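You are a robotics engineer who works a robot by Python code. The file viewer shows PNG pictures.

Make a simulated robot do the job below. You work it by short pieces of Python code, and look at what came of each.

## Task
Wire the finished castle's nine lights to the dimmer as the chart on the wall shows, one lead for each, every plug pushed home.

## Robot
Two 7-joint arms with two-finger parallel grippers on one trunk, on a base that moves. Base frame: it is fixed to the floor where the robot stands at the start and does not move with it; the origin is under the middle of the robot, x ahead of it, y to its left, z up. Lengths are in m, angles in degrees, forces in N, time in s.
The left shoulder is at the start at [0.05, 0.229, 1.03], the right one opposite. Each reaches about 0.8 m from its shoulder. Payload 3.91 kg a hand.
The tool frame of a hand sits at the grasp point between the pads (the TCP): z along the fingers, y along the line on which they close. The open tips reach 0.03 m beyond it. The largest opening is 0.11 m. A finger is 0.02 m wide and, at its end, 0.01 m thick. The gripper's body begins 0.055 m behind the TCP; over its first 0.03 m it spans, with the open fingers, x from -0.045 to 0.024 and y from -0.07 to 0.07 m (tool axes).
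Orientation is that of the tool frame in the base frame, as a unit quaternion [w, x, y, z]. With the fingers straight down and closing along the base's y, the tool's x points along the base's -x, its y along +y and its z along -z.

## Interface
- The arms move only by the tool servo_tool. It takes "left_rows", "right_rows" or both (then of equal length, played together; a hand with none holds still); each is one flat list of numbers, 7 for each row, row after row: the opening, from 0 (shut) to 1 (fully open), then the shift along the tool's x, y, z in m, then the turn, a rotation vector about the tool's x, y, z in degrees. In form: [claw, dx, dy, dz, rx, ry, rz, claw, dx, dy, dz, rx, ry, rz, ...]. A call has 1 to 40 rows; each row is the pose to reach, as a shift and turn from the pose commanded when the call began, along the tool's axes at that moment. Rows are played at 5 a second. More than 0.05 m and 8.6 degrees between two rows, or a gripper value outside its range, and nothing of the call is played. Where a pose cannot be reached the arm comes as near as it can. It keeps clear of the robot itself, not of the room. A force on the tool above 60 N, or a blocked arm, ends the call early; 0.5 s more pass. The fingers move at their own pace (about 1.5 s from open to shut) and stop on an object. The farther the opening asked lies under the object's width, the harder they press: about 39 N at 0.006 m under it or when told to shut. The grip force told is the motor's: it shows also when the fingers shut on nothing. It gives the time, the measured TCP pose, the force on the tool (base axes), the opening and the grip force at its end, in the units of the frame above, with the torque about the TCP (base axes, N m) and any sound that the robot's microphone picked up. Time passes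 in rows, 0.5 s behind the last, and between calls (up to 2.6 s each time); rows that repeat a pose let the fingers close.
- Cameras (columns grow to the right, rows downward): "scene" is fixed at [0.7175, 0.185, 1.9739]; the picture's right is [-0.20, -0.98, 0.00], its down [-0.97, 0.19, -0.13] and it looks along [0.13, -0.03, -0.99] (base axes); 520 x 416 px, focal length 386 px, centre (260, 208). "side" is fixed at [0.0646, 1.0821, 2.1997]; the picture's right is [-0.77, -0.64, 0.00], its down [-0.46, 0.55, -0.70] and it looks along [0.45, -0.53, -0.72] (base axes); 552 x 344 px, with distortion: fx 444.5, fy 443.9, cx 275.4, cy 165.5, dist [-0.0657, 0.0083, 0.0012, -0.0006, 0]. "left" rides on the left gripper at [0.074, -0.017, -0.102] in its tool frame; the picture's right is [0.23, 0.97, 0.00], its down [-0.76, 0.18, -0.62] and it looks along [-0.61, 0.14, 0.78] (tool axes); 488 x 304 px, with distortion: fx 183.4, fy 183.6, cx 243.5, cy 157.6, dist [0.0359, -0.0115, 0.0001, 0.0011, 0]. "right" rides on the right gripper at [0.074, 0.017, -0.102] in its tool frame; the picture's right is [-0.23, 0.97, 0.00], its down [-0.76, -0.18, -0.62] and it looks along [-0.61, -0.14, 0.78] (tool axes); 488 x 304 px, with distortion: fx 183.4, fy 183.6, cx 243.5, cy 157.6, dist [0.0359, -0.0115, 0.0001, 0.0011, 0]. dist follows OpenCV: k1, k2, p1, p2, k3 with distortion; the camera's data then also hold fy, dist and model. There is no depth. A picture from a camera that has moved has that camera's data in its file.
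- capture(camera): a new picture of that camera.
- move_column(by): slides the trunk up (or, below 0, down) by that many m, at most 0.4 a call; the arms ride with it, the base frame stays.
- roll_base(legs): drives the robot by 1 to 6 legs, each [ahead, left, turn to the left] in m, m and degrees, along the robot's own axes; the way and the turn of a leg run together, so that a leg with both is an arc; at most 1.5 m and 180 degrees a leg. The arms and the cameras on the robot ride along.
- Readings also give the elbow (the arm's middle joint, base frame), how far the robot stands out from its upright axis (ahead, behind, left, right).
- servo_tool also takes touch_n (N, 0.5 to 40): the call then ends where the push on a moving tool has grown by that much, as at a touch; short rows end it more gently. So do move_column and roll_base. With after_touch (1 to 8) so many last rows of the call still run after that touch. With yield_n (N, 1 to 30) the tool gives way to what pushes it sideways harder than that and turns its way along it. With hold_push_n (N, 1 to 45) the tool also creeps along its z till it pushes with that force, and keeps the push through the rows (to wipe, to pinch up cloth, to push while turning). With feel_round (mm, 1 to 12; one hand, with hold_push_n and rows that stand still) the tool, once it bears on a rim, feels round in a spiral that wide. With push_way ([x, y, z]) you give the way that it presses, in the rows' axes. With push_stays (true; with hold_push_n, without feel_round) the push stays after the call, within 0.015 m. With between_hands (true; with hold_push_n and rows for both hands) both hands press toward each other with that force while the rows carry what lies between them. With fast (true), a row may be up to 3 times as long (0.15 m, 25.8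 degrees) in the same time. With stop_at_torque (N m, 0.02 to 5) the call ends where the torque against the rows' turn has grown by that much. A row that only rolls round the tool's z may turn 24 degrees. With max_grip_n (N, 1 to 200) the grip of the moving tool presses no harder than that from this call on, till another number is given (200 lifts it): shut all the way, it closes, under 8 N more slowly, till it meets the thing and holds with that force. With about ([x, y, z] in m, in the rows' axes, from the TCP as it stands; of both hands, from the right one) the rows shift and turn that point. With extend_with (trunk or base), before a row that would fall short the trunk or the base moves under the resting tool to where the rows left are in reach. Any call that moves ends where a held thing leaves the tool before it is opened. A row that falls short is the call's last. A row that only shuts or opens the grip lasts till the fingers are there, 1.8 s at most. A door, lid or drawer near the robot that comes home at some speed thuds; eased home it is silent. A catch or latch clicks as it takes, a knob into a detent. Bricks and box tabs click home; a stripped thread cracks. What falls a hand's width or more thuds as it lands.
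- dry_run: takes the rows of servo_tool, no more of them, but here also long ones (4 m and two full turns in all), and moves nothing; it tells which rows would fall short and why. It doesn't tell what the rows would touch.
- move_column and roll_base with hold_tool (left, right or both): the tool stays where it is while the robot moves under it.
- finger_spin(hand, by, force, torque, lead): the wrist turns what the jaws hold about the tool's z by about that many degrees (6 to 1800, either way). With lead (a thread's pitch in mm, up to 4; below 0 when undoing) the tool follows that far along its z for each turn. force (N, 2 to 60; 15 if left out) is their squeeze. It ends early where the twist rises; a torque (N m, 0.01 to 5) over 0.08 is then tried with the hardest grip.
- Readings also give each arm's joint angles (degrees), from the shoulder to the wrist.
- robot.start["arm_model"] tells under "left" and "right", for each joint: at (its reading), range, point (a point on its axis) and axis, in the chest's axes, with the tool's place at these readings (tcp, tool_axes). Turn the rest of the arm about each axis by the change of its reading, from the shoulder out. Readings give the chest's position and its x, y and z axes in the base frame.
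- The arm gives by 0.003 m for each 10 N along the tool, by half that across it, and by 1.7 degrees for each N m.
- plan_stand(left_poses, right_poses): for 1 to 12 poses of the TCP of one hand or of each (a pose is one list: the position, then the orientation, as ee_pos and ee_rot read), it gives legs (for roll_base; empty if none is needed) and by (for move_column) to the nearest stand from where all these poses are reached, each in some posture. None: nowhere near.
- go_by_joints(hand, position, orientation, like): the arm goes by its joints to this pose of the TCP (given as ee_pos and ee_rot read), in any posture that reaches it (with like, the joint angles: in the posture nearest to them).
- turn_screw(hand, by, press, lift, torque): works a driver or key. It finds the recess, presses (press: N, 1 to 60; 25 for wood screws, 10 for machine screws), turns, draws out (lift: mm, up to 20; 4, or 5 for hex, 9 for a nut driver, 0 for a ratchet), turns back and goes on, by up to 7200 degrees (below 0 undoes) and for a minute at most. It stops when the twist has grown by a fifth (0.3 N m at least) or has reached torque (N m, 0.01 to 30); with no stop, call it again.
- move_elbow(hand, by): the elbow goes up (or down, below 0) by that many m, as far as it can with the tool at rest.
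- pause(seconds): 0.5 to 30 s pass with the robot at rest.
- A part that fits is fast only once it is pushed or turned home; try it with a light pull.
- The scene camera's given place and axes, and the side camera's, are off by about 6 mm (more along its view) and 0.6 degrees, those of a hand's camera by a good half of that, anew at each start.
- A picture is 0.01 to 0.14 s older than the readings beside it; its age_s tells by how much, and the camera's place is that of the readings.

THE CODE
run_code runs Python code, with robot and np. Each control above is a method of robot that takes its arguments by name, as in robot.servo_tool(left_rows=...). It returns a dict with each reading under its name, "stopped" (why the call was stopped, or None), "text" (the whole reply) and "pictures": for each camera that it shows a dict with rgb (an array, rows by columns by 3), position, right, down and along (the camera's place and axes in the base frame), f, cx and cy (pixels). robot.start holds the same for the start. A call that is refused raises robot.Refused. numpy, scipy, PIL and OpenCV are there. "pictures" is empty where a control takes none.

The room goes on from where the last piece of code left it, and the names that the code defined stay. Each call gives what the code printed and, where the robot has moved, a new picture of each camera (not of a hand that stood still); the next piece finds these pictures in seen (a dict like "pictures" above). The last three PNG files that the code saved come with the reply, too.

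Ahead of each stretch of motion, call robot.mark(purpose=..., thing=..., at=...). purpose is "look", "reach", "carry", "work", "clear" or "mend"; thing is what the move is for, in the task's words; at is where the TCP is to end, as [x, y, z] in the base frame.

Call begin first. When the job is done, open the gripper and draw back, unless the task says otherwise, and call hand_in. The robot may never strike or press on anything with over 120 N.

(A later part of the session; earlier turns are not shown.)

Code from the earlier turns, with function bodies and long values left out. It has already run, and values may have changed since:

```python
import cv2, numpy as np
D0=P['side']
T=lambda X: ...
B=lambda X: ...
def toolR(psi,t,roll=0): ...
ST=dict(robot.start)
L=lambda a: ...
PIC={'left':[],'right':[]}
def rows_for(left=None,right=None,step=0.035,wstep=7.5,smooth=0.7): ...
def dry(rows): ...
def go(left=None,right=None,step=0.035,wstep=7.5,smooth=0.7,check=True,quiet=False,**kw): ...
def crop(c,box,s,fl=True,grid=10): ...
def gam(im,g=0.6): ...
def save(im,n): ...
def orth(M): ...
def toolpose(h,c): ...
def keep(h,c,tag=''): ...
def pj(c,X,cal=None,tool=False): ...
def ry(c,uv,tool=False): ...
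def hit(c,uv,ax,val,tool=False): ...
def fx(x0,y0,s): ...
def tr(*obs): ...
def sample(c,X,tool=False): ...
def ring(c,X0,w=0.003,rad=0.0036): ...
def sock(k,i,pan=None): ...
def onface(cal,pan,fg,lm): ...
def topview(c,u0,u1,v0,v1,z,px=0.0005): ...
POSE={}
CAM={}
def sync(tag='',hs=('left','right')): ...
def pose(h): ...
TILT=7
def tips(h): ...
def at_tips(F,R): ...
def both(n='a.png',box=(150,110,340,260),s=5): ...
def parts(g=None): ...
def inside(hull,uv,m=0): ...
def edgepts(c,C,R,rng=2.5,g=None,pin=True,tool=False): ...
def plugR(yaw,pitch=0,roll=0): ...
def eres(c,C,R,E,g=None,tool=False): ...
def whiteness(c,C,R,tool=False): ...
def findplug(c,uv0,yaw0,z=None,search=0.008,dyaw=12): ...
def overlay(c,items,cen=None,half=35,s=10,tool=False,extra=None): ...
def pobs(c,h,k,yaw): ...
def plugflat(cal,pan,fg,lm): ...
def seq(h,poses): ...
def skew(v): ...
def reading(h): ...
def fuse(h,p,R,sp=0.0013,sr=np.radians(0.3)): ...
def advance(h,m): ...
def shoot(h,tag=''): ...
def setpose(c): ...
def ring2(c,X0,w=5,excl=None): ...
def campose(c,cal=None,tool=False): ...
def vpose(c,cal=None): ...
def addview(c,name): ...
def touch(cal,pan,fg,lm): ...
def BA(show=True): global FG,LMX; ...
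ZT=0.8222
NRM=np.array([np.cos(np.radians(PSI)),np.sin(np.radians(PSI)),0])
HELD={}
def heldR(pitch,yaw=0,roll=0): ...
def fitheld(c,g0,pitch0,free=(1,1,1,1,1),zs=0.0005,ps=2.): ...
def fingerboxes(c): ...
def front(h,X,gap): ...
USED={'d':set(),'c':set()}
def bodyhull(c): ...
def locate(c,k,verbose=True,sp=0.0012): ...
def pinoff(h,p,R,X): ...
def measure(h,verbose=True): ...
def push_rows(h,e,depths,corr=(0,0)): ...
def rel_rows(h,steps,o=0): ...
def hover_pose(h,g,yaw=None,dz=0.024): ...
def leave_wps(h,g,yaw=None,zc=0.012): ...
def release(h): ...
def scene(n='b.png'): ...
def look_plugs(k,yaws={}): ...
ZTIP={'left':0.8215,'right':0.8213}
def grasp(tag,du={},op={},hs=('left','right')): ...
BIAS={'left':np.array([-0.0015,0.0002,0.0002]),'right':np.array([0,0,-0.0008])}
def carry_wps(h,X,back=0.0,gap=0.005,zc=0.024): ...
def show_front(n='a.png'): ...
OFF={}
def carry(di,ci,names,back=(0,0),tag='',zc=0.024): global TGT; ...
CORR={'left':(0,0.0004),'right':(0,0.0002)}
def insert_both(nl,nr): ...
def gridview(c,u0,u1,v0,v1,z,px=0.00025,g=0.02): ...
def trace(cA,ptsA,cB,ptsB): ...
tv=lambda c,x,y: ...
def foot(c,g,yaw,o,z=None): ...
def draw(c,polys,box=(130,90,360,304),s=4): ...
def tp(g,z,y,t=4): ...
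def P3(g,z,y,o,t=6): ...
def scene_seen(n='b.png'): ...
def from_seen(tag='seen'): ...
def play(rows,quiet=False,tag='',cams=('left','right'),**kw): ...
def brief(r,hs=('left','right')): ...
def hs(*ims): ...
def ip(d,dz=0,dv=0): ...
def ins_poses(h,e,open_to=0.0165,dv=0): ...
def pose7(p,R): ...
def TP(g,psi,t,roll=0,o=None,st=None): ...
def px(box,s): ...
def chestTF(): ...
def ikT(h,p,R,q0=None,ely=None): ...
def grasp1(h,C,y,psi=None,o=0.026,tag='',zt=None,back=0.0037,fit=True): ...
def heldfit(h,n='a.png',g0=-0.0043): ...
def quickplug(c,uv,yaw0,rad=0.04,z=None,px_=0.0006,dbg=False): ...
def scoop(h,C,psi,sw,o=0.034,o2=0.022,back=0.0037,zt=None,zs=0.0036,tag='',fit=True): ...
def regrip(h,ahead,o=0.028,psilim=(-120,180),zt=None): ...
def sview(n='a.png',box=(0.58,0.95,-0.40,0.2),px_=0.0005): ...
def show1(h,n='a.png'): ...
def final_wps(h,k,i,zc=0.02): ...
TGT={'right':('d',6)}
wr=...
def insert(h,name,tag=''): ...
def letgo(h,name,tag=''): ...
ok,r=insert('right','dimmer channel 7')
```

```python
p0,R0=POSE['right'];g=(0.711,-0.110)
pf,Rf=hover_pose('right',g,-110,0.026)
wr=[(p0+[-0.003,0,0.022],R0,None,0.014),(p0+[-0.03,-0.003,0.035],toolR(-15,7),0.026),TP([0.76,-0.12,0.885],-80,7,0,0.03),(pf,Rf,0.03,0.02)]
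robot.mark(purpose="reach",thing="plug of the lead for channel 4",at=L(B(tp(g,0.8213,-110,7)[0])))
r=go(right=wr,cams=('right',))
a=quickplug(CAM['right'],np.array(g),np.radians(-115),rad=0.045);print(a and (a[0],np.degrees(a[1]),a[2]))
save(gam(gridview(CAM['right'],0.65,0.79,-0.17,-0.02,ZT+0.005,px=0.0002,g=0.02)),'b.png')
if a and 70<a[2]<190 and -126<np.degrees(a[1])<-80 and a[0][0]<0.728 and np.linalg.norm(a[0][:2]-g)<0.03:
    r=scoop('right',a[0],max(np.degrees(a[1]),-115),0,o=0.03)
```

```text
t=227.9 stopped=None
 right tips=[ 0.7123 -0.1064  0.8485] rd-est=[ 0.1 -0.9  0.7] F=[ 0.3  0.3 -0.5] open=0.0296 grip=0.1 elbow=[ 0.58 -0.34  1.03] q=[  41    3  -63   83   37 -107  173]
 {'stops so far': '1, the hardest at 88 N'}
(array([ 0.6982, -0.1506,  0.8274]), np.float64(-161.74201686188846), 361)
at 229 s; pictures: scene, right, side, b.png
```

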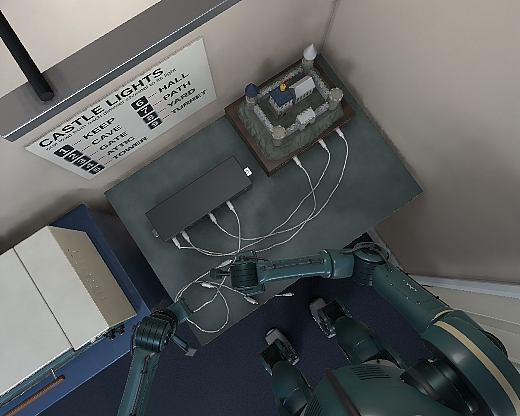

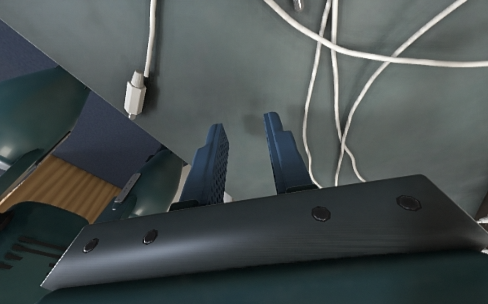

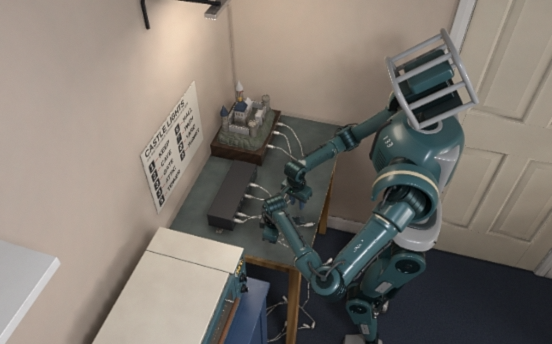

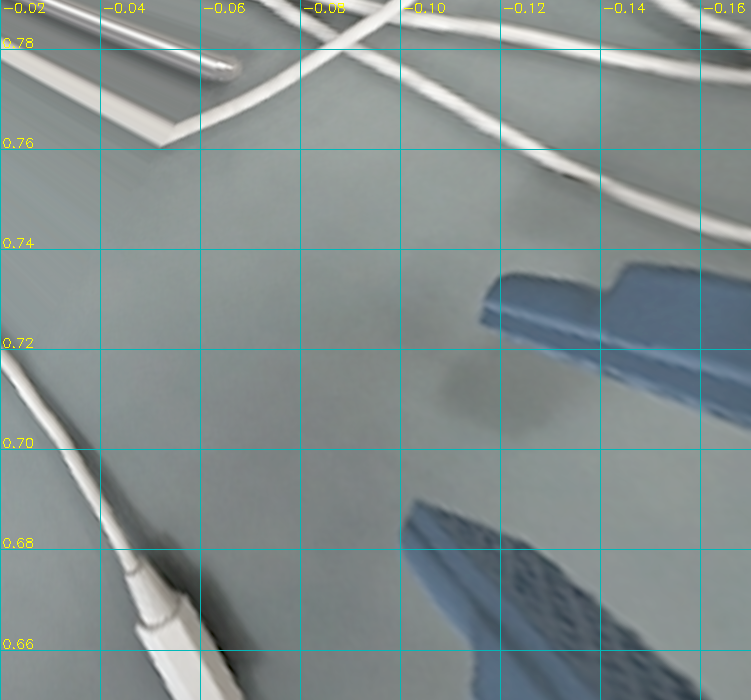

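```python
c1=CAM['right'];from_seen();c2=CAM['right']
for c in(c1,c2):
    a=quickplug(c,np.array([0.655,-0.058]),np.radians(-150),rad=0.025);print(a[0],np.degrees(a[1]),a[2])
cs=sview()
```

```text
[ 0.6531 -0.0582  0.8274] -150.96998924528512 74
[ 0.6439 -0.0478  0.8274] -153.5354503461839 119
at 229 s; pictures: a.png
```

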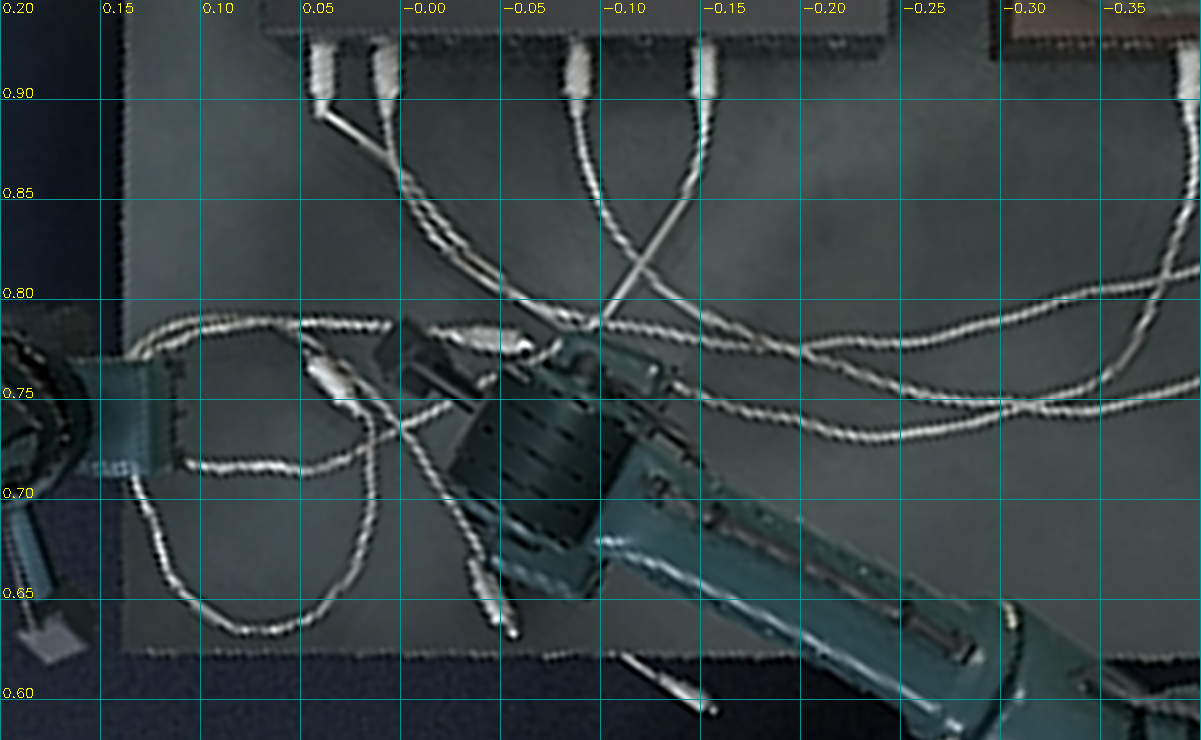

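```python
g=np.array([0.7805,-0.045])
pf,Rf=hover_pose('right',g,-99,0.022)
wr=[(pf,Rf,0.022,0.025)]
wl=[TP([0.748,0.122,0.917],0,3,-22)]
robot.mark(purpose="reach",thing="free plug of the lead in channel 7",at=L(B(tp(g,0.8213,-99,7)[0])))
r=go(left=wl,right=wr,cams=('right',))
a=quickplug(CAM['right'],g,np.radians(-99),rad=0.022);print(a and (a[0],np.degrees(a[1]),a[2]))
save(gam(gridview(CAM['right'],0.72,0.84,-0.10,0.02,ZT+0.005,px=0.00015,g=0.01)),'b.png')
```

```text
t=232.4 stopped=None
 left tips=[0.7483 0.1221 0.9165] rd-est=[ 0.6  0.5 -1.3] F=[ 0.2  0.4 -0.6] open=0.0023 grip=39.6 elbow=[0.49 0.37 1.13] q=[ 39  60 -52 105  82 -72  36]
 right tips=[ 0.7813 -0.0413  0.8443] rd-est=[ 0.7 -1.3  0.3] F=[0.3 0.1 0.4] open=0.0217 grip=0.1 elbow=[ 0.6  -0.25  1.08] q=[ 52 -14 -64  50  37 -96 154]
 {'stops so far': '1, the hardest at 88 N'}
(array([ 0.7792, -0.0444,  0.8274]), np.float64(-97.94032829327543), 173)
at 233 s; pictures: scene, right, left, side, b.png
```

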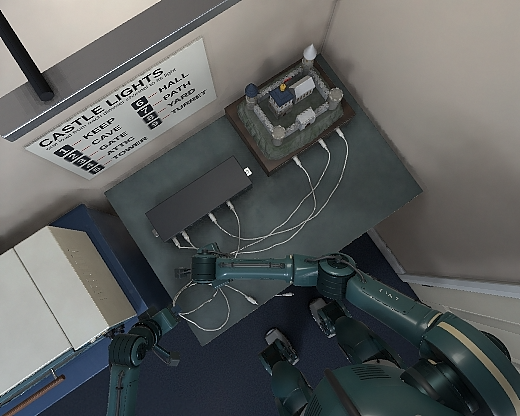

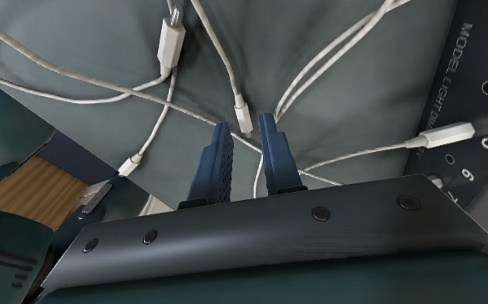

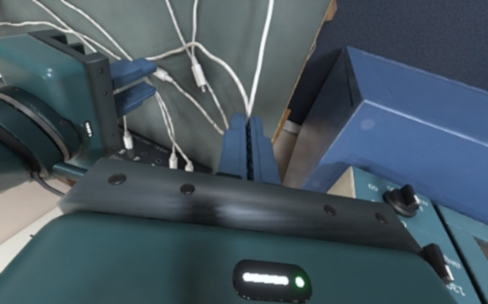

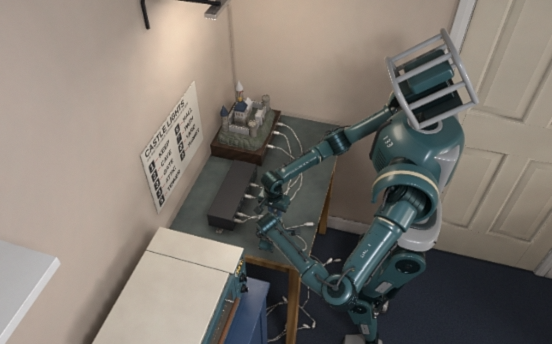

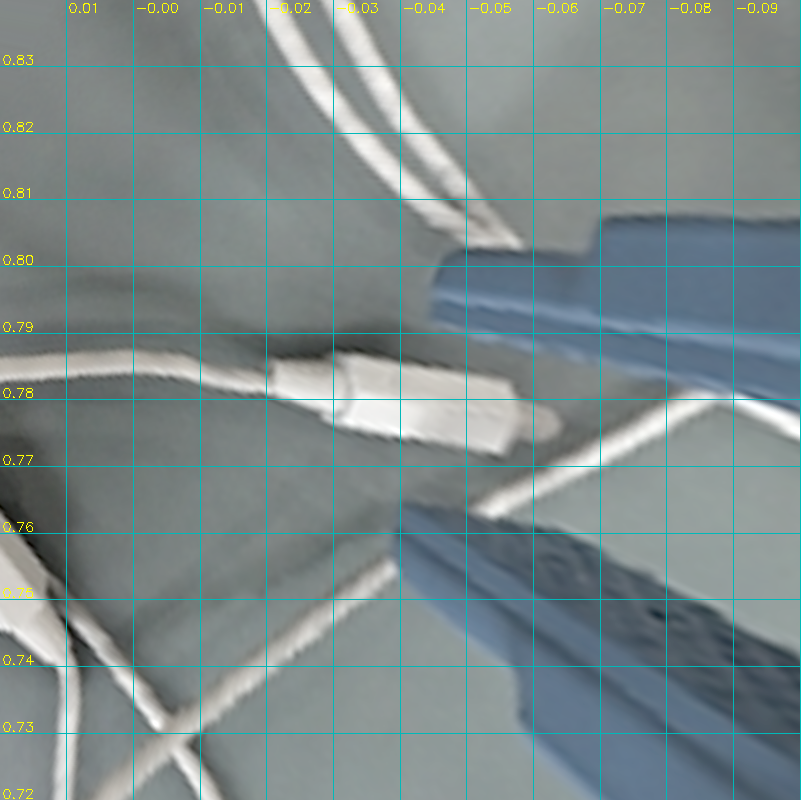

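```python
def slidein(h,C,psi,o=0.019,beh=0.011,back=0.0037,zt=None,fit=True):
    R=toolR(psi,TILT);a=np.radians(psi);d=np.array([np.cos(a),np.sin(a),0])
    z1=ZTIP[h] if zt is None else zt;t0=tips(h);F=C-back*d;F[2]=z1;dz=t0[2]-z1
    w=lambda b,dz,o=o:(at_tips(F-d*b+[0,0,dz],R),R,o)
    ps=[w(beh*0.6,dz*0.85),w(beh,dz*0.5),w(beh,dz*0.2),w(beh*0.8,0.0012),w(beh*0.3,0.0007),w(0,0),w(0,0),w(0,0,0)]
    r=play({h:seq(h,ps)},cams=(h,) if fit else ())
    if fit:heldfit(h)
    return r
C,y,q=findplug(CAM['right'],a[0][:2],a[1],search=0);print(C,np.degrees(y),q)
robot.mark(purpose="reach",thing="free plug of the lead in channel 7",at=L(B(tp(C,0.8213,-98,7)[0])))
c=shoot('right');setpose(c);a2=quickplug(c,C,y,rad=0.022);print(a2 and (a2[0],np.degrees(a2[1]),a2[2]))
if a2 and np.linalg.norm(a2[0]-a[0])<0.004:
    r=slidein('right',C+(a2[0]-a[0]),np.degrees(y))
```

```text
[ 0.7797 -0.0425  0.8274] -99.86269570074982 (75, 0.34, np.float64(-0.63))
(array([ 0.7783, -0.0452,  0.8274]), np.float64(-99.65293486814782), 166)
t=237.3 stopped=None
 right tips=[ 0.7794 -0.0397  0.8213] rd-est=[-0.8 -0.4 -0.1] F=[-0.6  2.1  2.2] open=0.0105 grip=39.2 elbow=[ 0.6  -0.25  1.08] q=[ 51 -16 -64  45  36 -92 154]
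 {'left_mean force': [0.46, -0.83, -0.59], 'right_mean force': [-0.81, 0.67, 1.97], 'stops so far': '1, the hardest at 88 N'}
 held right [-0.0058 -0.0002  0.0253  6.7999 -0.6061 -0.5092 -0.4916] 30 0.19
at 238 s; pictures: scene, right, side, a.png
```

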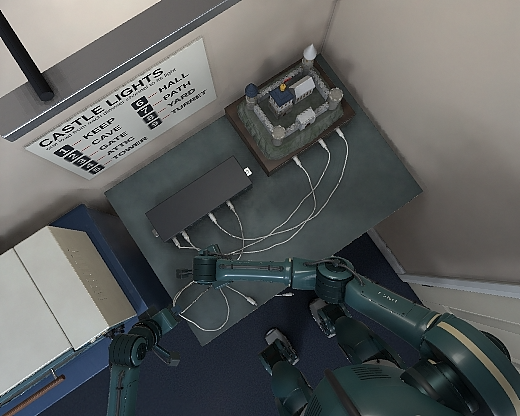

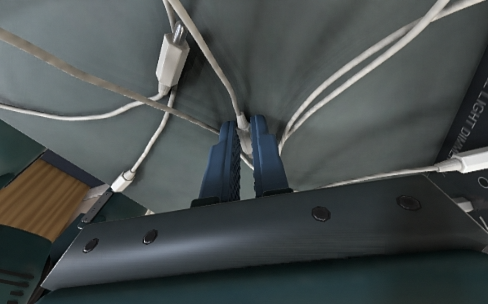

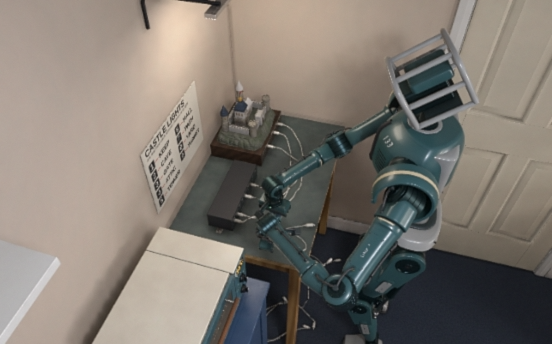

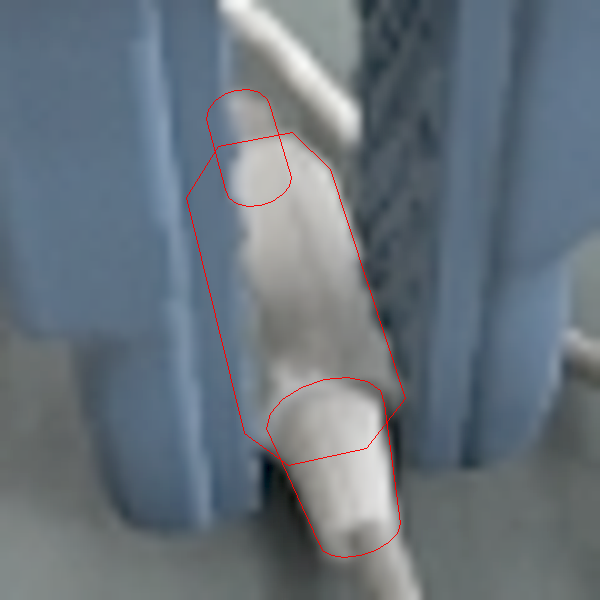

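```python
cs=sview(box=(0.58,0.95,-0.25,0.2),px_=0.0004)
from_seen();save(gam(crop(CAM['right'],(60,0,330,210),4,False)),'b.png')
save(gam(crop(CAM['left'],(100,0,330,180),5,False)),'c.png')
```

```text
at 238 s; pictures: a.png, b.png, c.png
```

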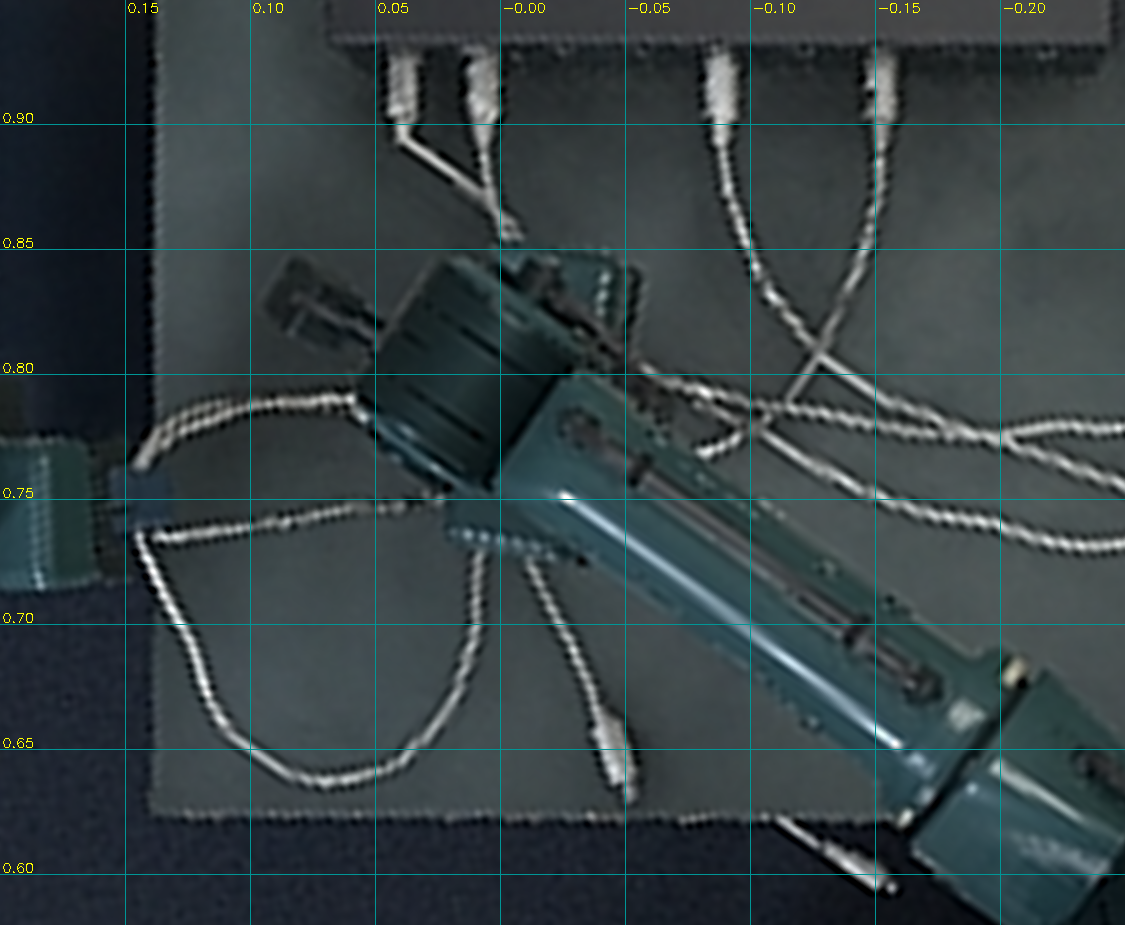

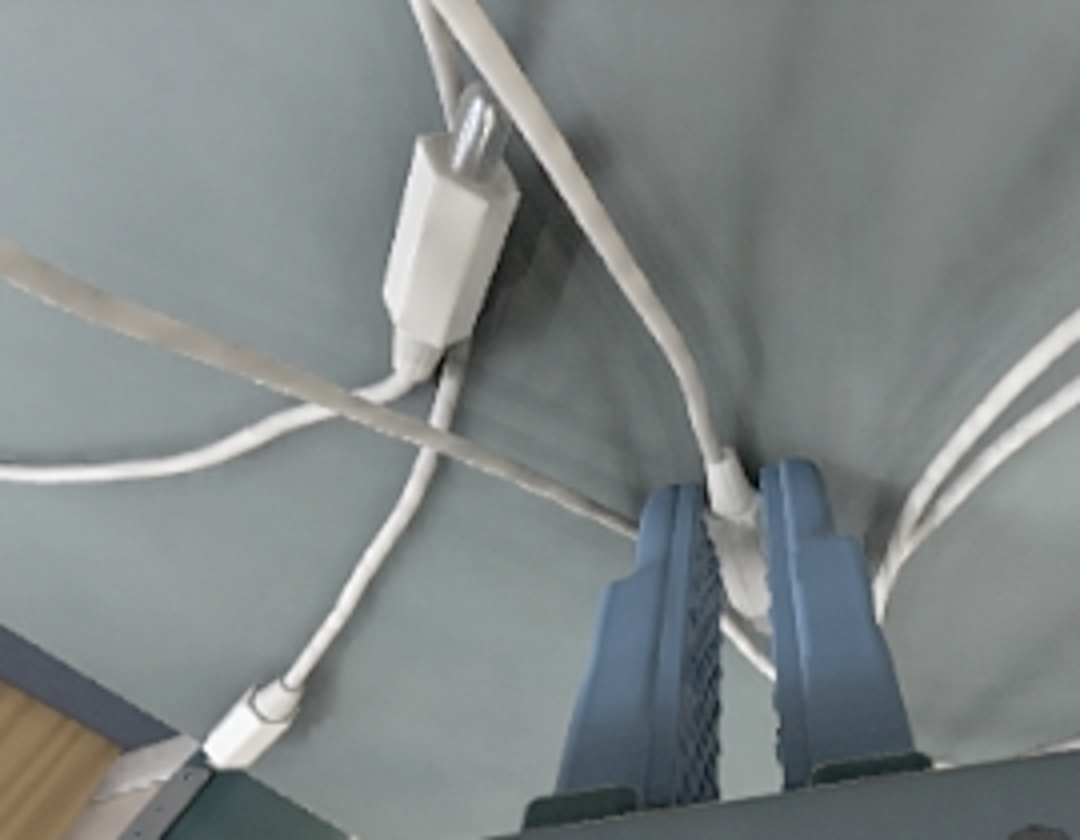

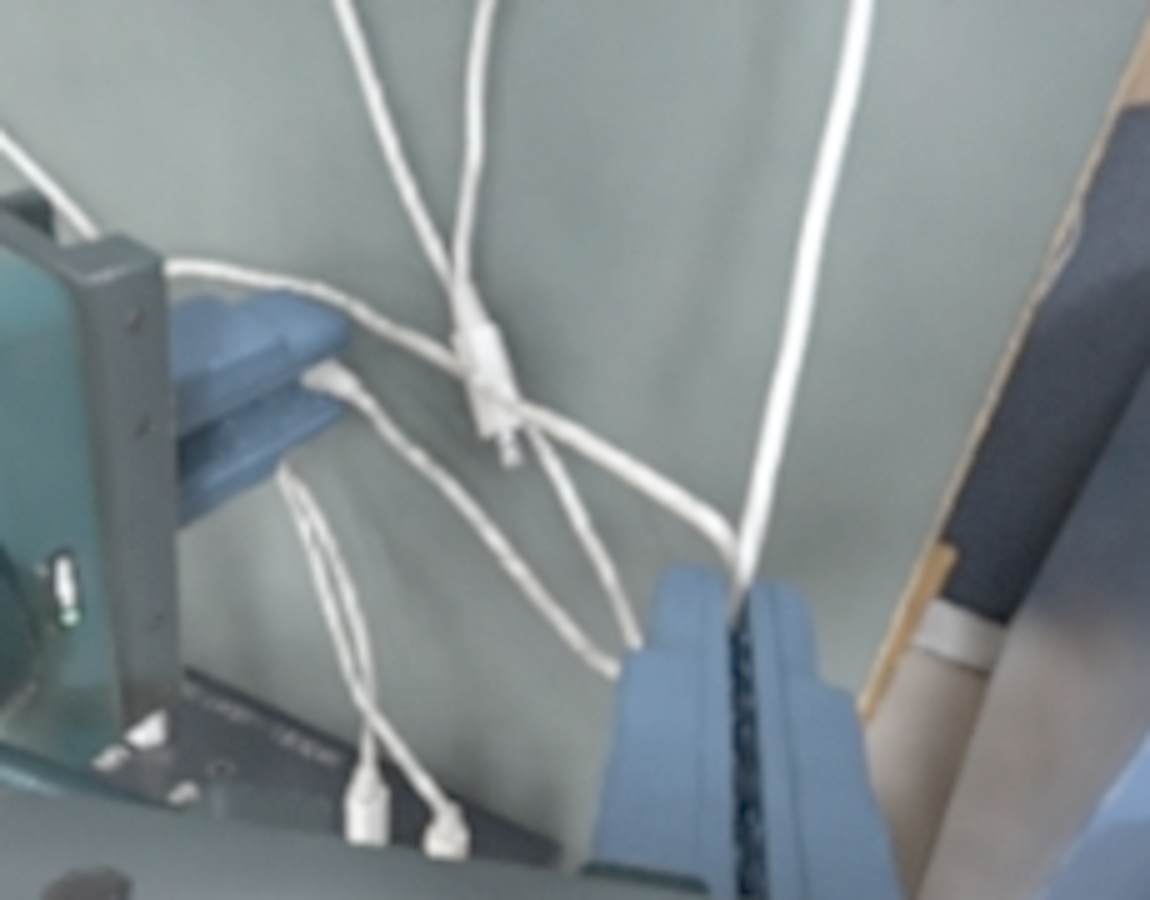

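```python
cd=D0|{'rgb':seen['side']['rgb']}
save(gam(hs(crop(cs,(300,0,380,90),8,False),crop(cd,(205,0,265,120),6,False))),'a.png')
save(gam(crop(cs,(350,170,470,300),8,False)),'b.png')
```

```text
at 238 s; pictures: a.png, b.png
```

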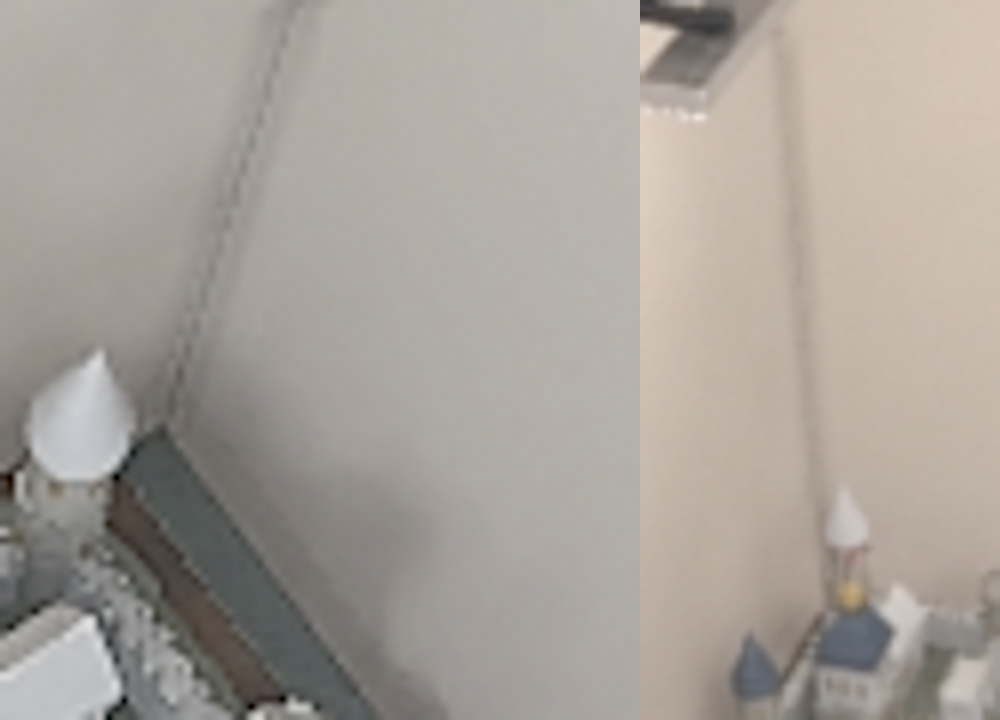

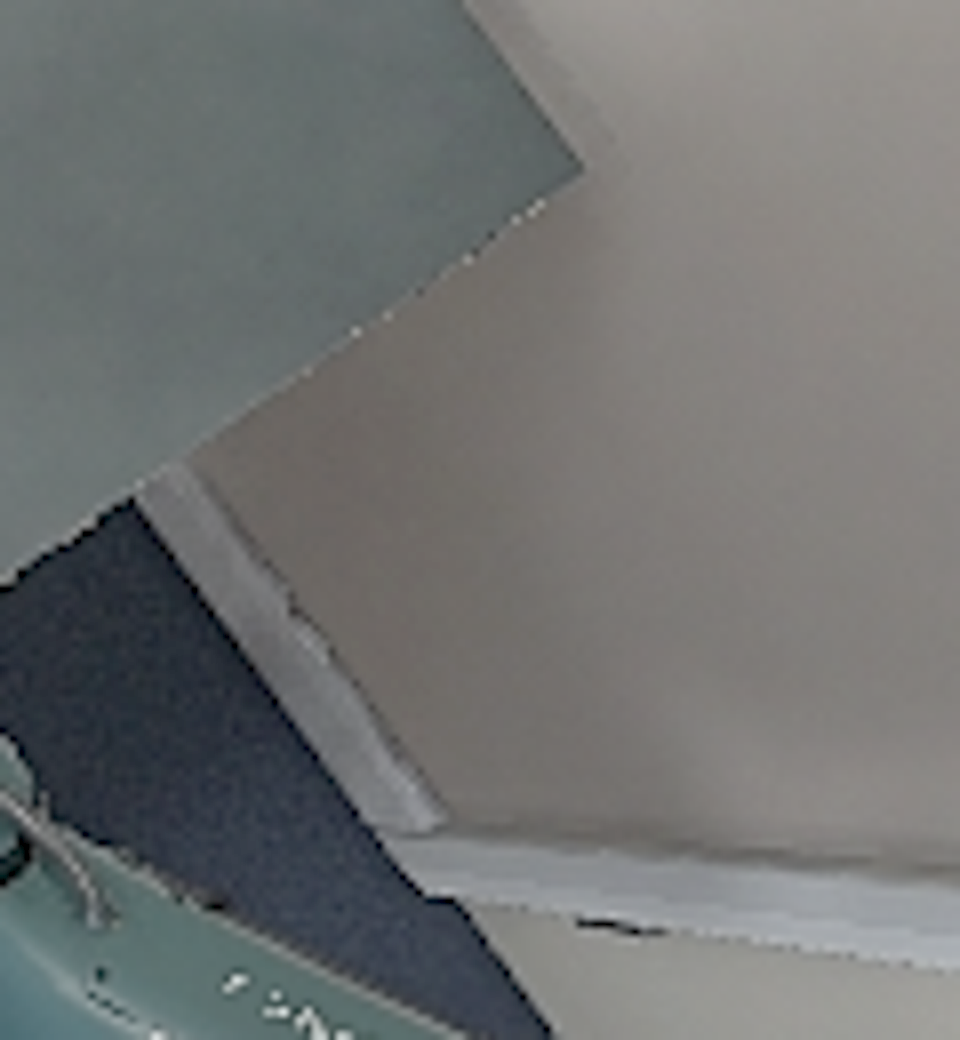

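```python
a=px((300,0),8);b=px((205,0),6);e=px((350,170),8)
for z in(0.85,):
    pass
obs=[(cs,a(180,395)),(cs,a(235,195)),(cs,a(290,20)),(cd,b(790-640,130)),(cd,b(802-640,300)),(cd,b(815-640,470))]
A=[];bb=[]
for c,uv in obs:
    o,v=ry(c,uv);n=np.array([-v[1],v[0]]);n/=np.linalg.norm(n);A.append(n);bb.append(n@o[:2])
X=np.linalg.lstsq(np.array(A),np.array(bb),rcond=None)[0];print('corner',X,np.array(A)@X-bb)
print('skirting foot',hit(cs,e(135,497),2,0),hit(cs,e(370,825),2,0))
print('table corners',hit(cs,e(585,168),2,ZT),hit(cs,a(163,427),2,ZT))
pf,Rf=front('right',sock('c',8),0.005);print(pf,ikT('right',pf,Rf,q0=np.array([40,20,-50,70,45,-90,20.])))
```

```text
corner [ 1.1762 -0.6887] [ 0.0015 -0.001  -0.0005  0.0006 -0.0002 -0.0004]
skirting foot [ 0.535  -0.6697  0.    ] [ 0.2851 -0.6675  0.    ]
table corners [ 0.6203 -0.6554  0.8222] [ 1.1552 -0.6598  0.8222]
[ 0.8839 -0.573   0.8851] (array([ 50.,  39., -38.,  46.,  53., -78.,  -5.]), np.float64(0.0), np.float64(0.0), array([ 0.57, -0.53,  1.11]))
at 238 s; pictures: none, as the robot has not moved
```

```python
TGT={'right':('c',8)};OFF.clear()
wl=[TP([0.778,0.088,0.868],0,3,-22,0,0.018)]
wr=[TP([0.781,-0.05,0.85],-95,7,0,0,0.018),TP([0.787,-0.085,0.875],-72,7,0,0,0.018)]
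rows=rows_for(left=wl,right=wr)
ex=seq('left',[TP([0.778,0.088,0.868],0,3,-22,0.03),TP([0.776,0.094,0.885],0,3,-22,0.035),TP([0.772,0.104,0.912],0,3,-22,0.035)])
rows['left']=np.vstack([rows['left'],ex]);rows['right']=np.vstack([rows['right']]+[rows['right'][-1]]*3)
t=dry(rows);print(t)
if 'every row' in t:
    robot.mark(purpose="clear",thing="middles of the two leads, set down",at=L(B(TP([0.772,0.104,0.912],0,3,-22)[0])))
    r=play(rows,cams=())
    if not r['stopped']:
        wr=[TP([0.795,-0.15,0.965],-68,7,0,0),TP([0.80,-0.40,0.945],-45,7,0,0),TP([0.848,-0.555,0.90],-10,7,0,0)]+final_wps('right','c',8)
        wl=[TP([0.74,0.09,0.93],20,7,-12,0.03)]
        robot.mark(purpose="carry",thing="plug to the castle's PATH socket",at=L(B(wr[-1][0])))
        r=go(left=wl,right=wr,step=0.04,check=False,cams=())
```

```text
every row is in reach
t=245.5 stopped=None
 left tips=[0.772  0.1037 0.9118] rd-est=[-0.3 -1.2 -0.8] F=[ 0.1 -0.2 -1.1] open=0.035 grip=0.1 elbow=[0.51 0.36 1.12] q=[ 43  54 -54 100  80 -73  36]
 right tips=[ 0.787  -0.085   0.8748] rd-est=[ 0.1 -0.2 -0.9] F=[ 0.3 -0.3  0.2] open=0.0104 grip=39.3 elbow=[ 0.62 -0.31  1.08] q=[  53   -3  -67   67   42 -100  132]
 {'stops so far': '1, the hardest at 88 N'}
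t=249.9 stopped=None
 left tips=[0.7401 0.0897 0.9299] rd-est=[ 0.4 -1.3 -0.5] F=[ 0.2 -0.3 -0.6] open=0.0301 grip=0.2 elbow=[0.51 0.35 1.13] q=[ 43  55 -57 118  61 -82  75]
 right tips=[ 0.888  -0.5729  0.854 ] rd-est=[ 1.   0.2 -0.9] F=[-0.6 -0.2  0. ] open=0.0105 grip=38.9 elbow=[ 0.58 -0.55  1.15] q=[ 61  44 -69  46  75 -70   0]
 {'stops so far': '1, the hardest at 88 N'}
at 250 s; pictures: scene, right, left, side
```

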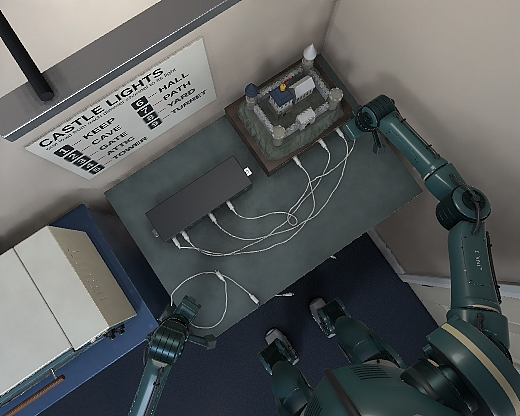

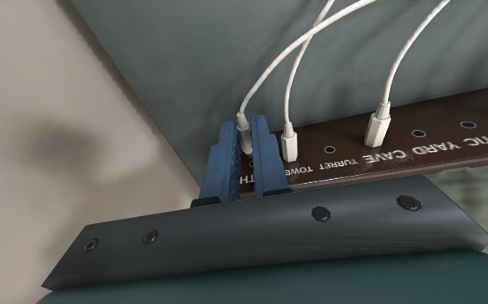

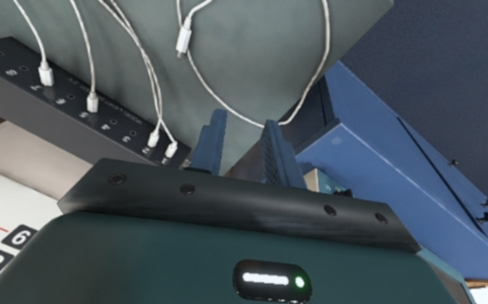

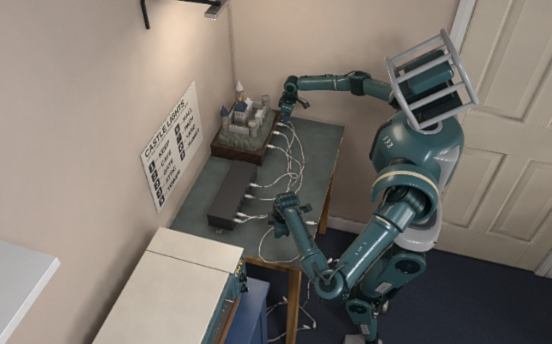

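```python
cs=sview('b.png',box=(0.58,0.95,-0.45,0.2),px_=0.0005)
from_seen();show1('right','a.png')
save(gam(gridview(CAM['left'],0.64,0.86,-0.08,0.20,ZT+0.003,px=0.0003,g=0.02)),'c.png')
```

```text
held right [-0.0059 -0.0001  0.0253  6.6038 -0.669  -8.6019 -0.5249] 26 0.19
right sockets [(4, 0.9), (5, 0.94), (7, 0.95)] res [-0.  -0.   0.1  0.1 -0.  -0.1] dp [-0.4  0.1 -0.7] dr [ 0.01  0.   -0.02] sd [0.4 0.2 0.4]
 pin-socket mm [-5.1  0.  -2.3]
at 250 s; pictures: b.png, a.png, c.png
```

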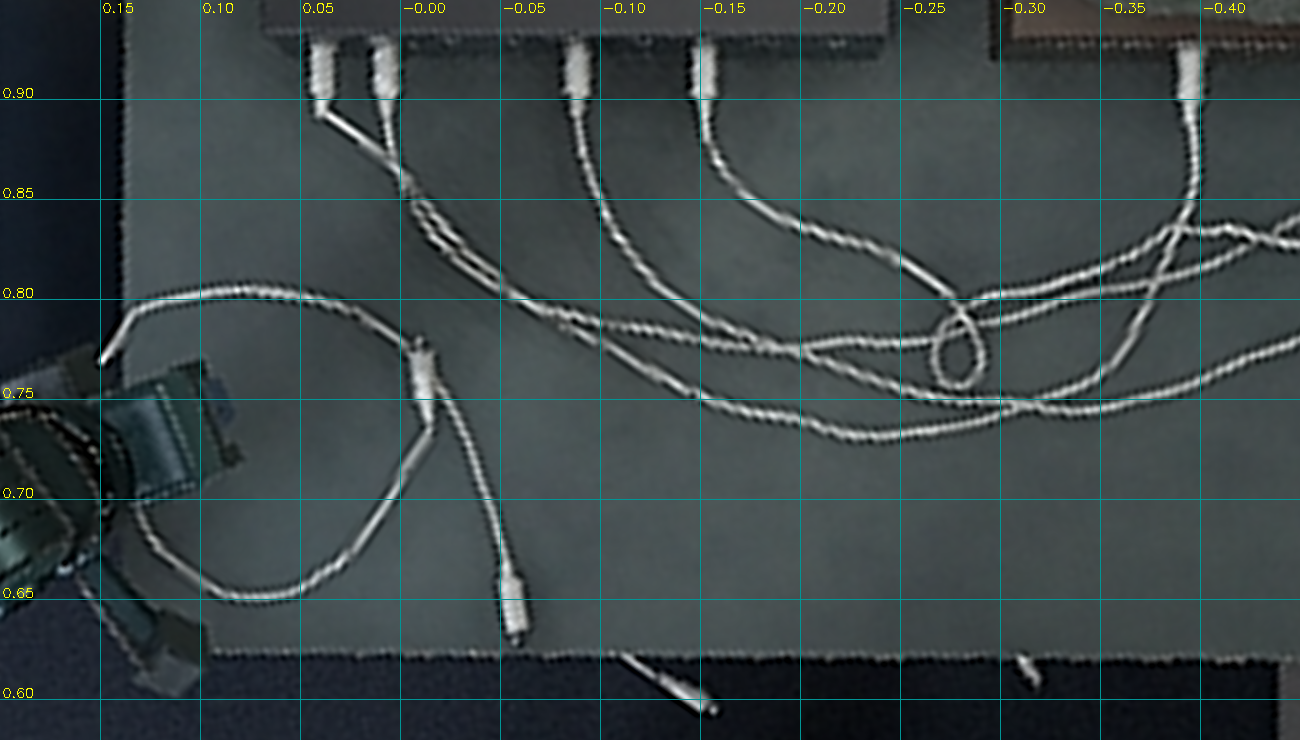

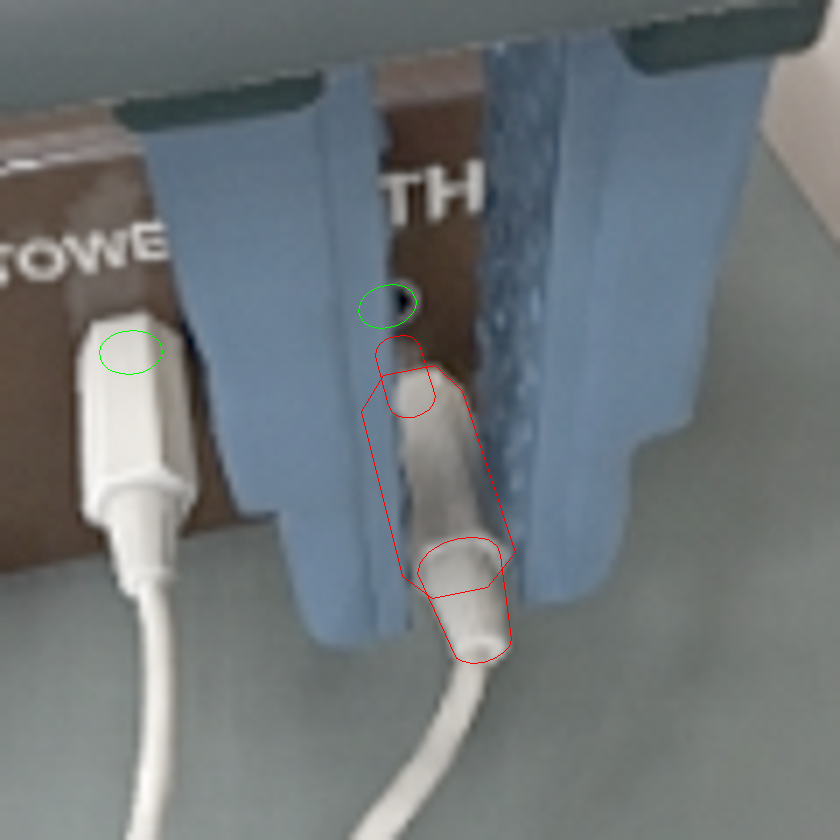

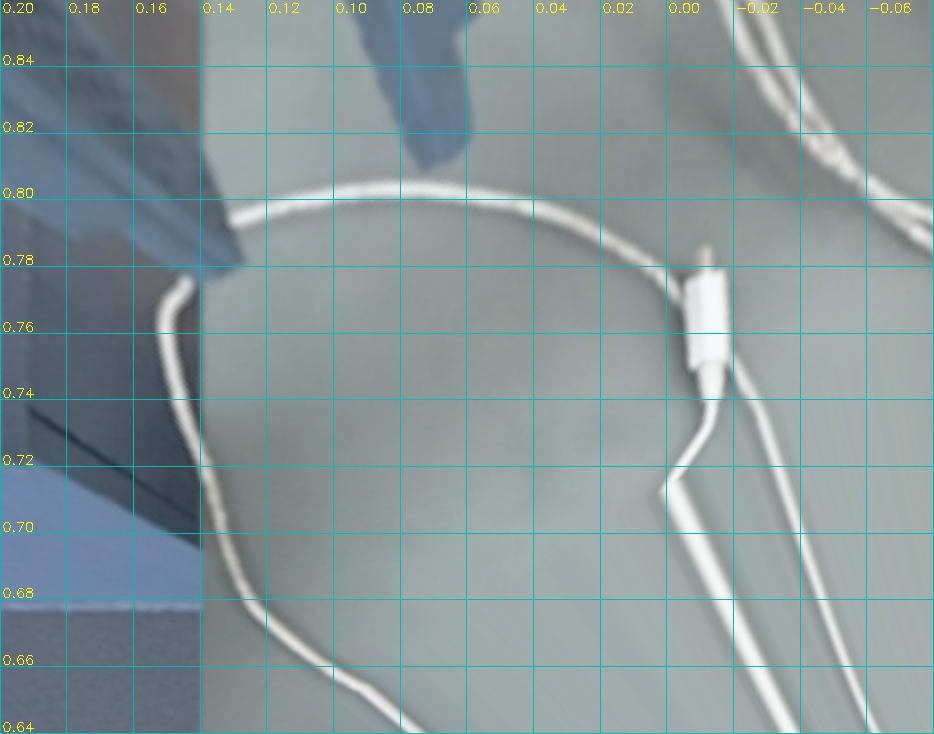

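```python
g=np.array([0.763,-0.011])
pf,Rf=hover_pose('left',g,3,0.03)
robot.mark(purpose="reach",thing="plug of the lead for channel 4",at=L(B(tp(g,0.826,3,7)[0])))
r=go(left=[TP([0.755,0.01,0.875],6,7,-2,0.028),(pf,Rf,0.028,0.025)],check=False,cams=('left',))
a=quickplug(CAM['left'],g,np.radians(3),rad=0.03,z=ZT+0.0085);print(a and (a[0],np.degrees(a[1]),a[2]))
if a and 70<a[2]<260 and abs(np.degrees(a[1]))<30 and np.linalg.norm(a[0][:2]-g)<0.015:
    r=scoop('left',a[0],np.degrees(a[1]),0,o=0.028,zt=0.8258,zs=0.0)
save(gam(gridview(PIC['left'][-2],0.70,0.82,-0.07,0.05,ZT+0.0085,px=0.00015,g=0.01)),'b.png')
```

```text
t=253.2 stopped=None
 left tips=[ 0.7592 -0.0112  0.8523] rd-est=[0.6 0.3 0.2] F=[-0.4  0.4 -0.1] open=0.0284 grip=0.1 elbow=[0.58 0.25 1.08] q=[ 49  29 -72  98  48 -88  66]
 {'stops so far': '1, the hardest at 88 N'}
(array([ 0.7661, -0.01  ,  0.8307]), np.float64(5.346754920769728), 183)
t=256.1 stopped=None
 left tips=[ 0.7626 -0.0105  0.8259] rd-est=[ 0.6 -0.6  0.6] F=[-0.5  0.2  0.6] open=0.0106 grip=38.6 elbow=[0.58 0.24 1.07] q=[ 46  28 -72  94  46 -85  67]
 {'stops so far': '1, the hardest at 88 N'}
 held left [ -0.0046   0.0002   0.025    6.9102  -0.1637 -22.8342  -0.0436] 5 0.31
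at 257 s; pictures: scene, left, side, a.png, b.png
```

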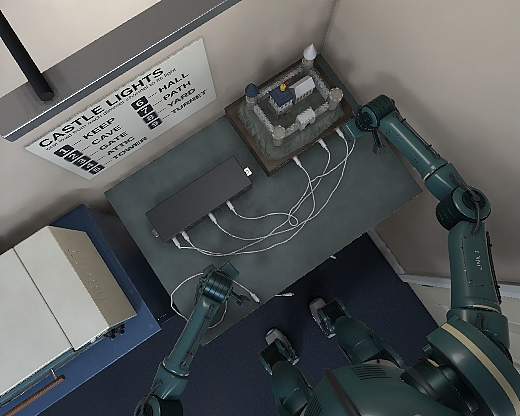

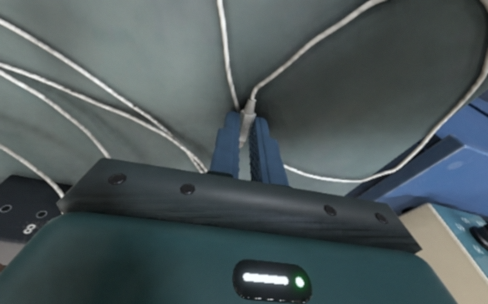

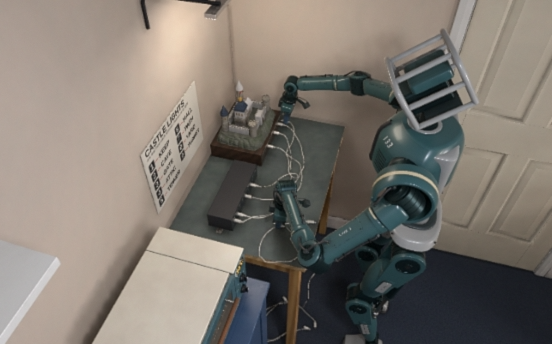

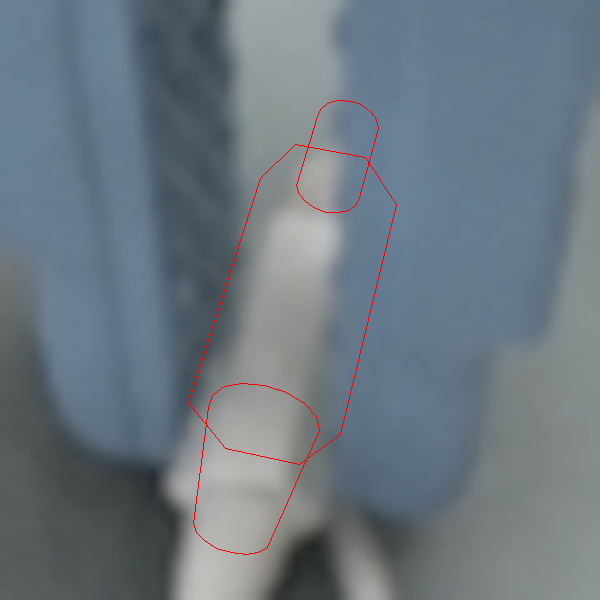

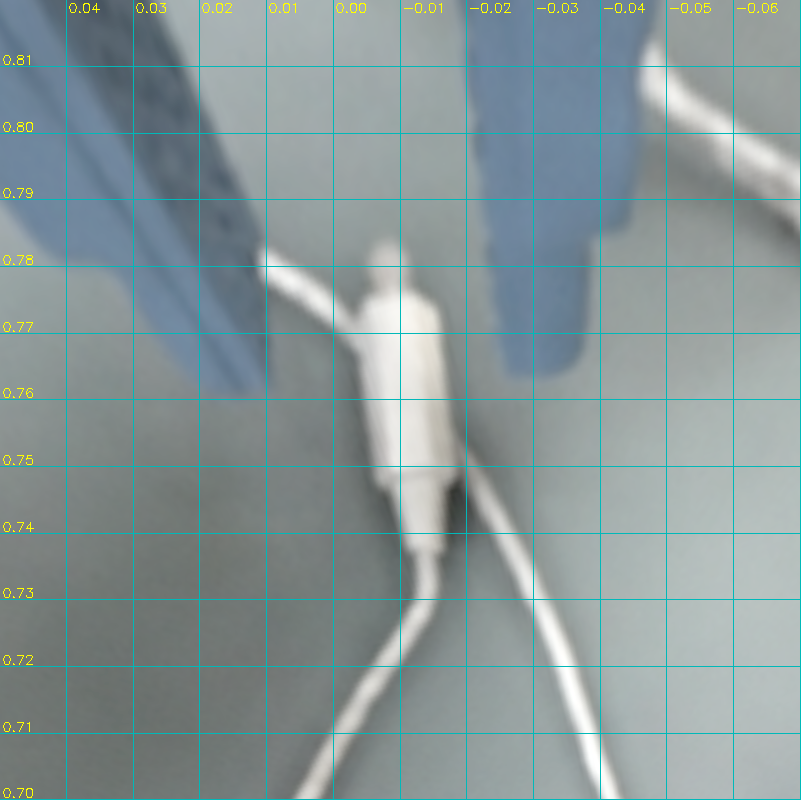

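```python
ok,r=insert('right','castle PATH')
if ok:letgo('right','castle PATH')
```

```text
t=260.4 stopped=None
 right tips=[ 0.9085 -0.5731  0.8564] rd-est=[-5.6  0.1 -0.6] F=[-12.2   3.7   1.4] open=0.0104 grip=38.9 elbow=[ 0.6  -0.52  1.16] q=[ 64  39 -68  35  75 -71  -6]
 {'heard': 'snap', 'stops so far': '1, the hardest at 88 N'}
  depth/offset mm [9.4 0.1 0.5] n 2
t=262.2 stopped=None
 right tips=[ 0.9035 -0.5731  0.8562] rd-est=[ 0.  -0.3 -0.3] F=[ 0.1  0.2 -0.6] open=0.0171 grip=0.1 elbow=[ 0.59 -0.53  1.15] q=[ 63  40 -68  38  75 -70  -4]
 {'stops so far': '1, the hardest at 88 N'}
at 263 s; pictures: scene, right, side
```

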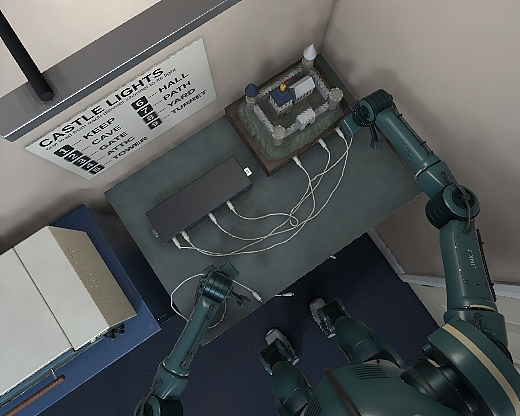

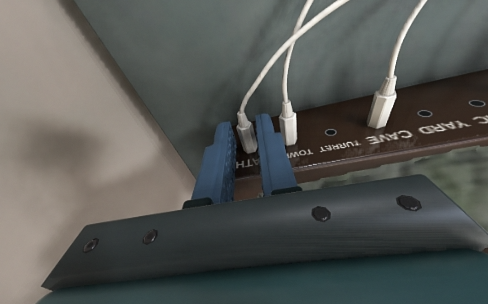

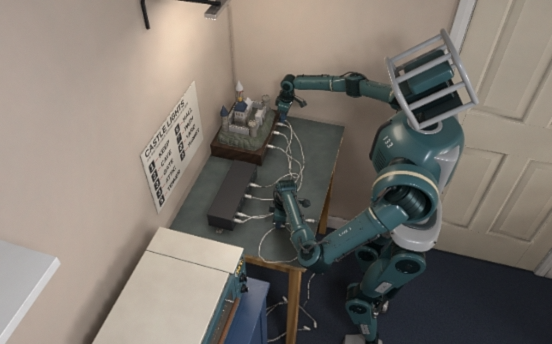

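```python
cs=sview('b.png',box=(0.58,0.95,-0.25,0.2),px_=0.0004)
for ps in(150,180,195,205):
    print(ps,ikT('right',*tp((0.65,-0.066),0.8213,ps,7),q0=np.array([40,10,-70,95,45,-110,-100.])))
print(ikT('right',*tp((0.68,-0.055),0.8213,-112,7),q0=np.array([33,0,-55,81,26,-107,160.])))
```

```text
150 (array([  33.,    4.,  -65.,   90.,   39., -100.,  -82.]), np.float64(0.0), np.float64(0.0), array([ 0.54, -0.35,  1.  ]))
180 (array([  39.,    4.,  -71.,   87.,   45.,  -99., -108.]), np.float64(0.0), np.float64(0.0), array([ 0.57, -0.35,  1.02]))
195 (array([  41.,    3.,  -74.,   86.,   47.,  -99., -121.]), np.float64(0.0), np.float64(0.0), array([ 0.58, -0.34,  1.03]))
205 (array([  43.,    3.,  -76.,   86.,   48.,  -98., -130.]), np.float64(0.0), np.float64(0.0), array([ 0.58, -0.34,  1.03]))
(array([  30.,   -9.,  -56.,   78.,   19., -108.,  170.]), np.float64(0.0), np.float64(0.0), array([ 0.53, -0.28,  1.  ]))
at 263 s; pictures: b.png
```

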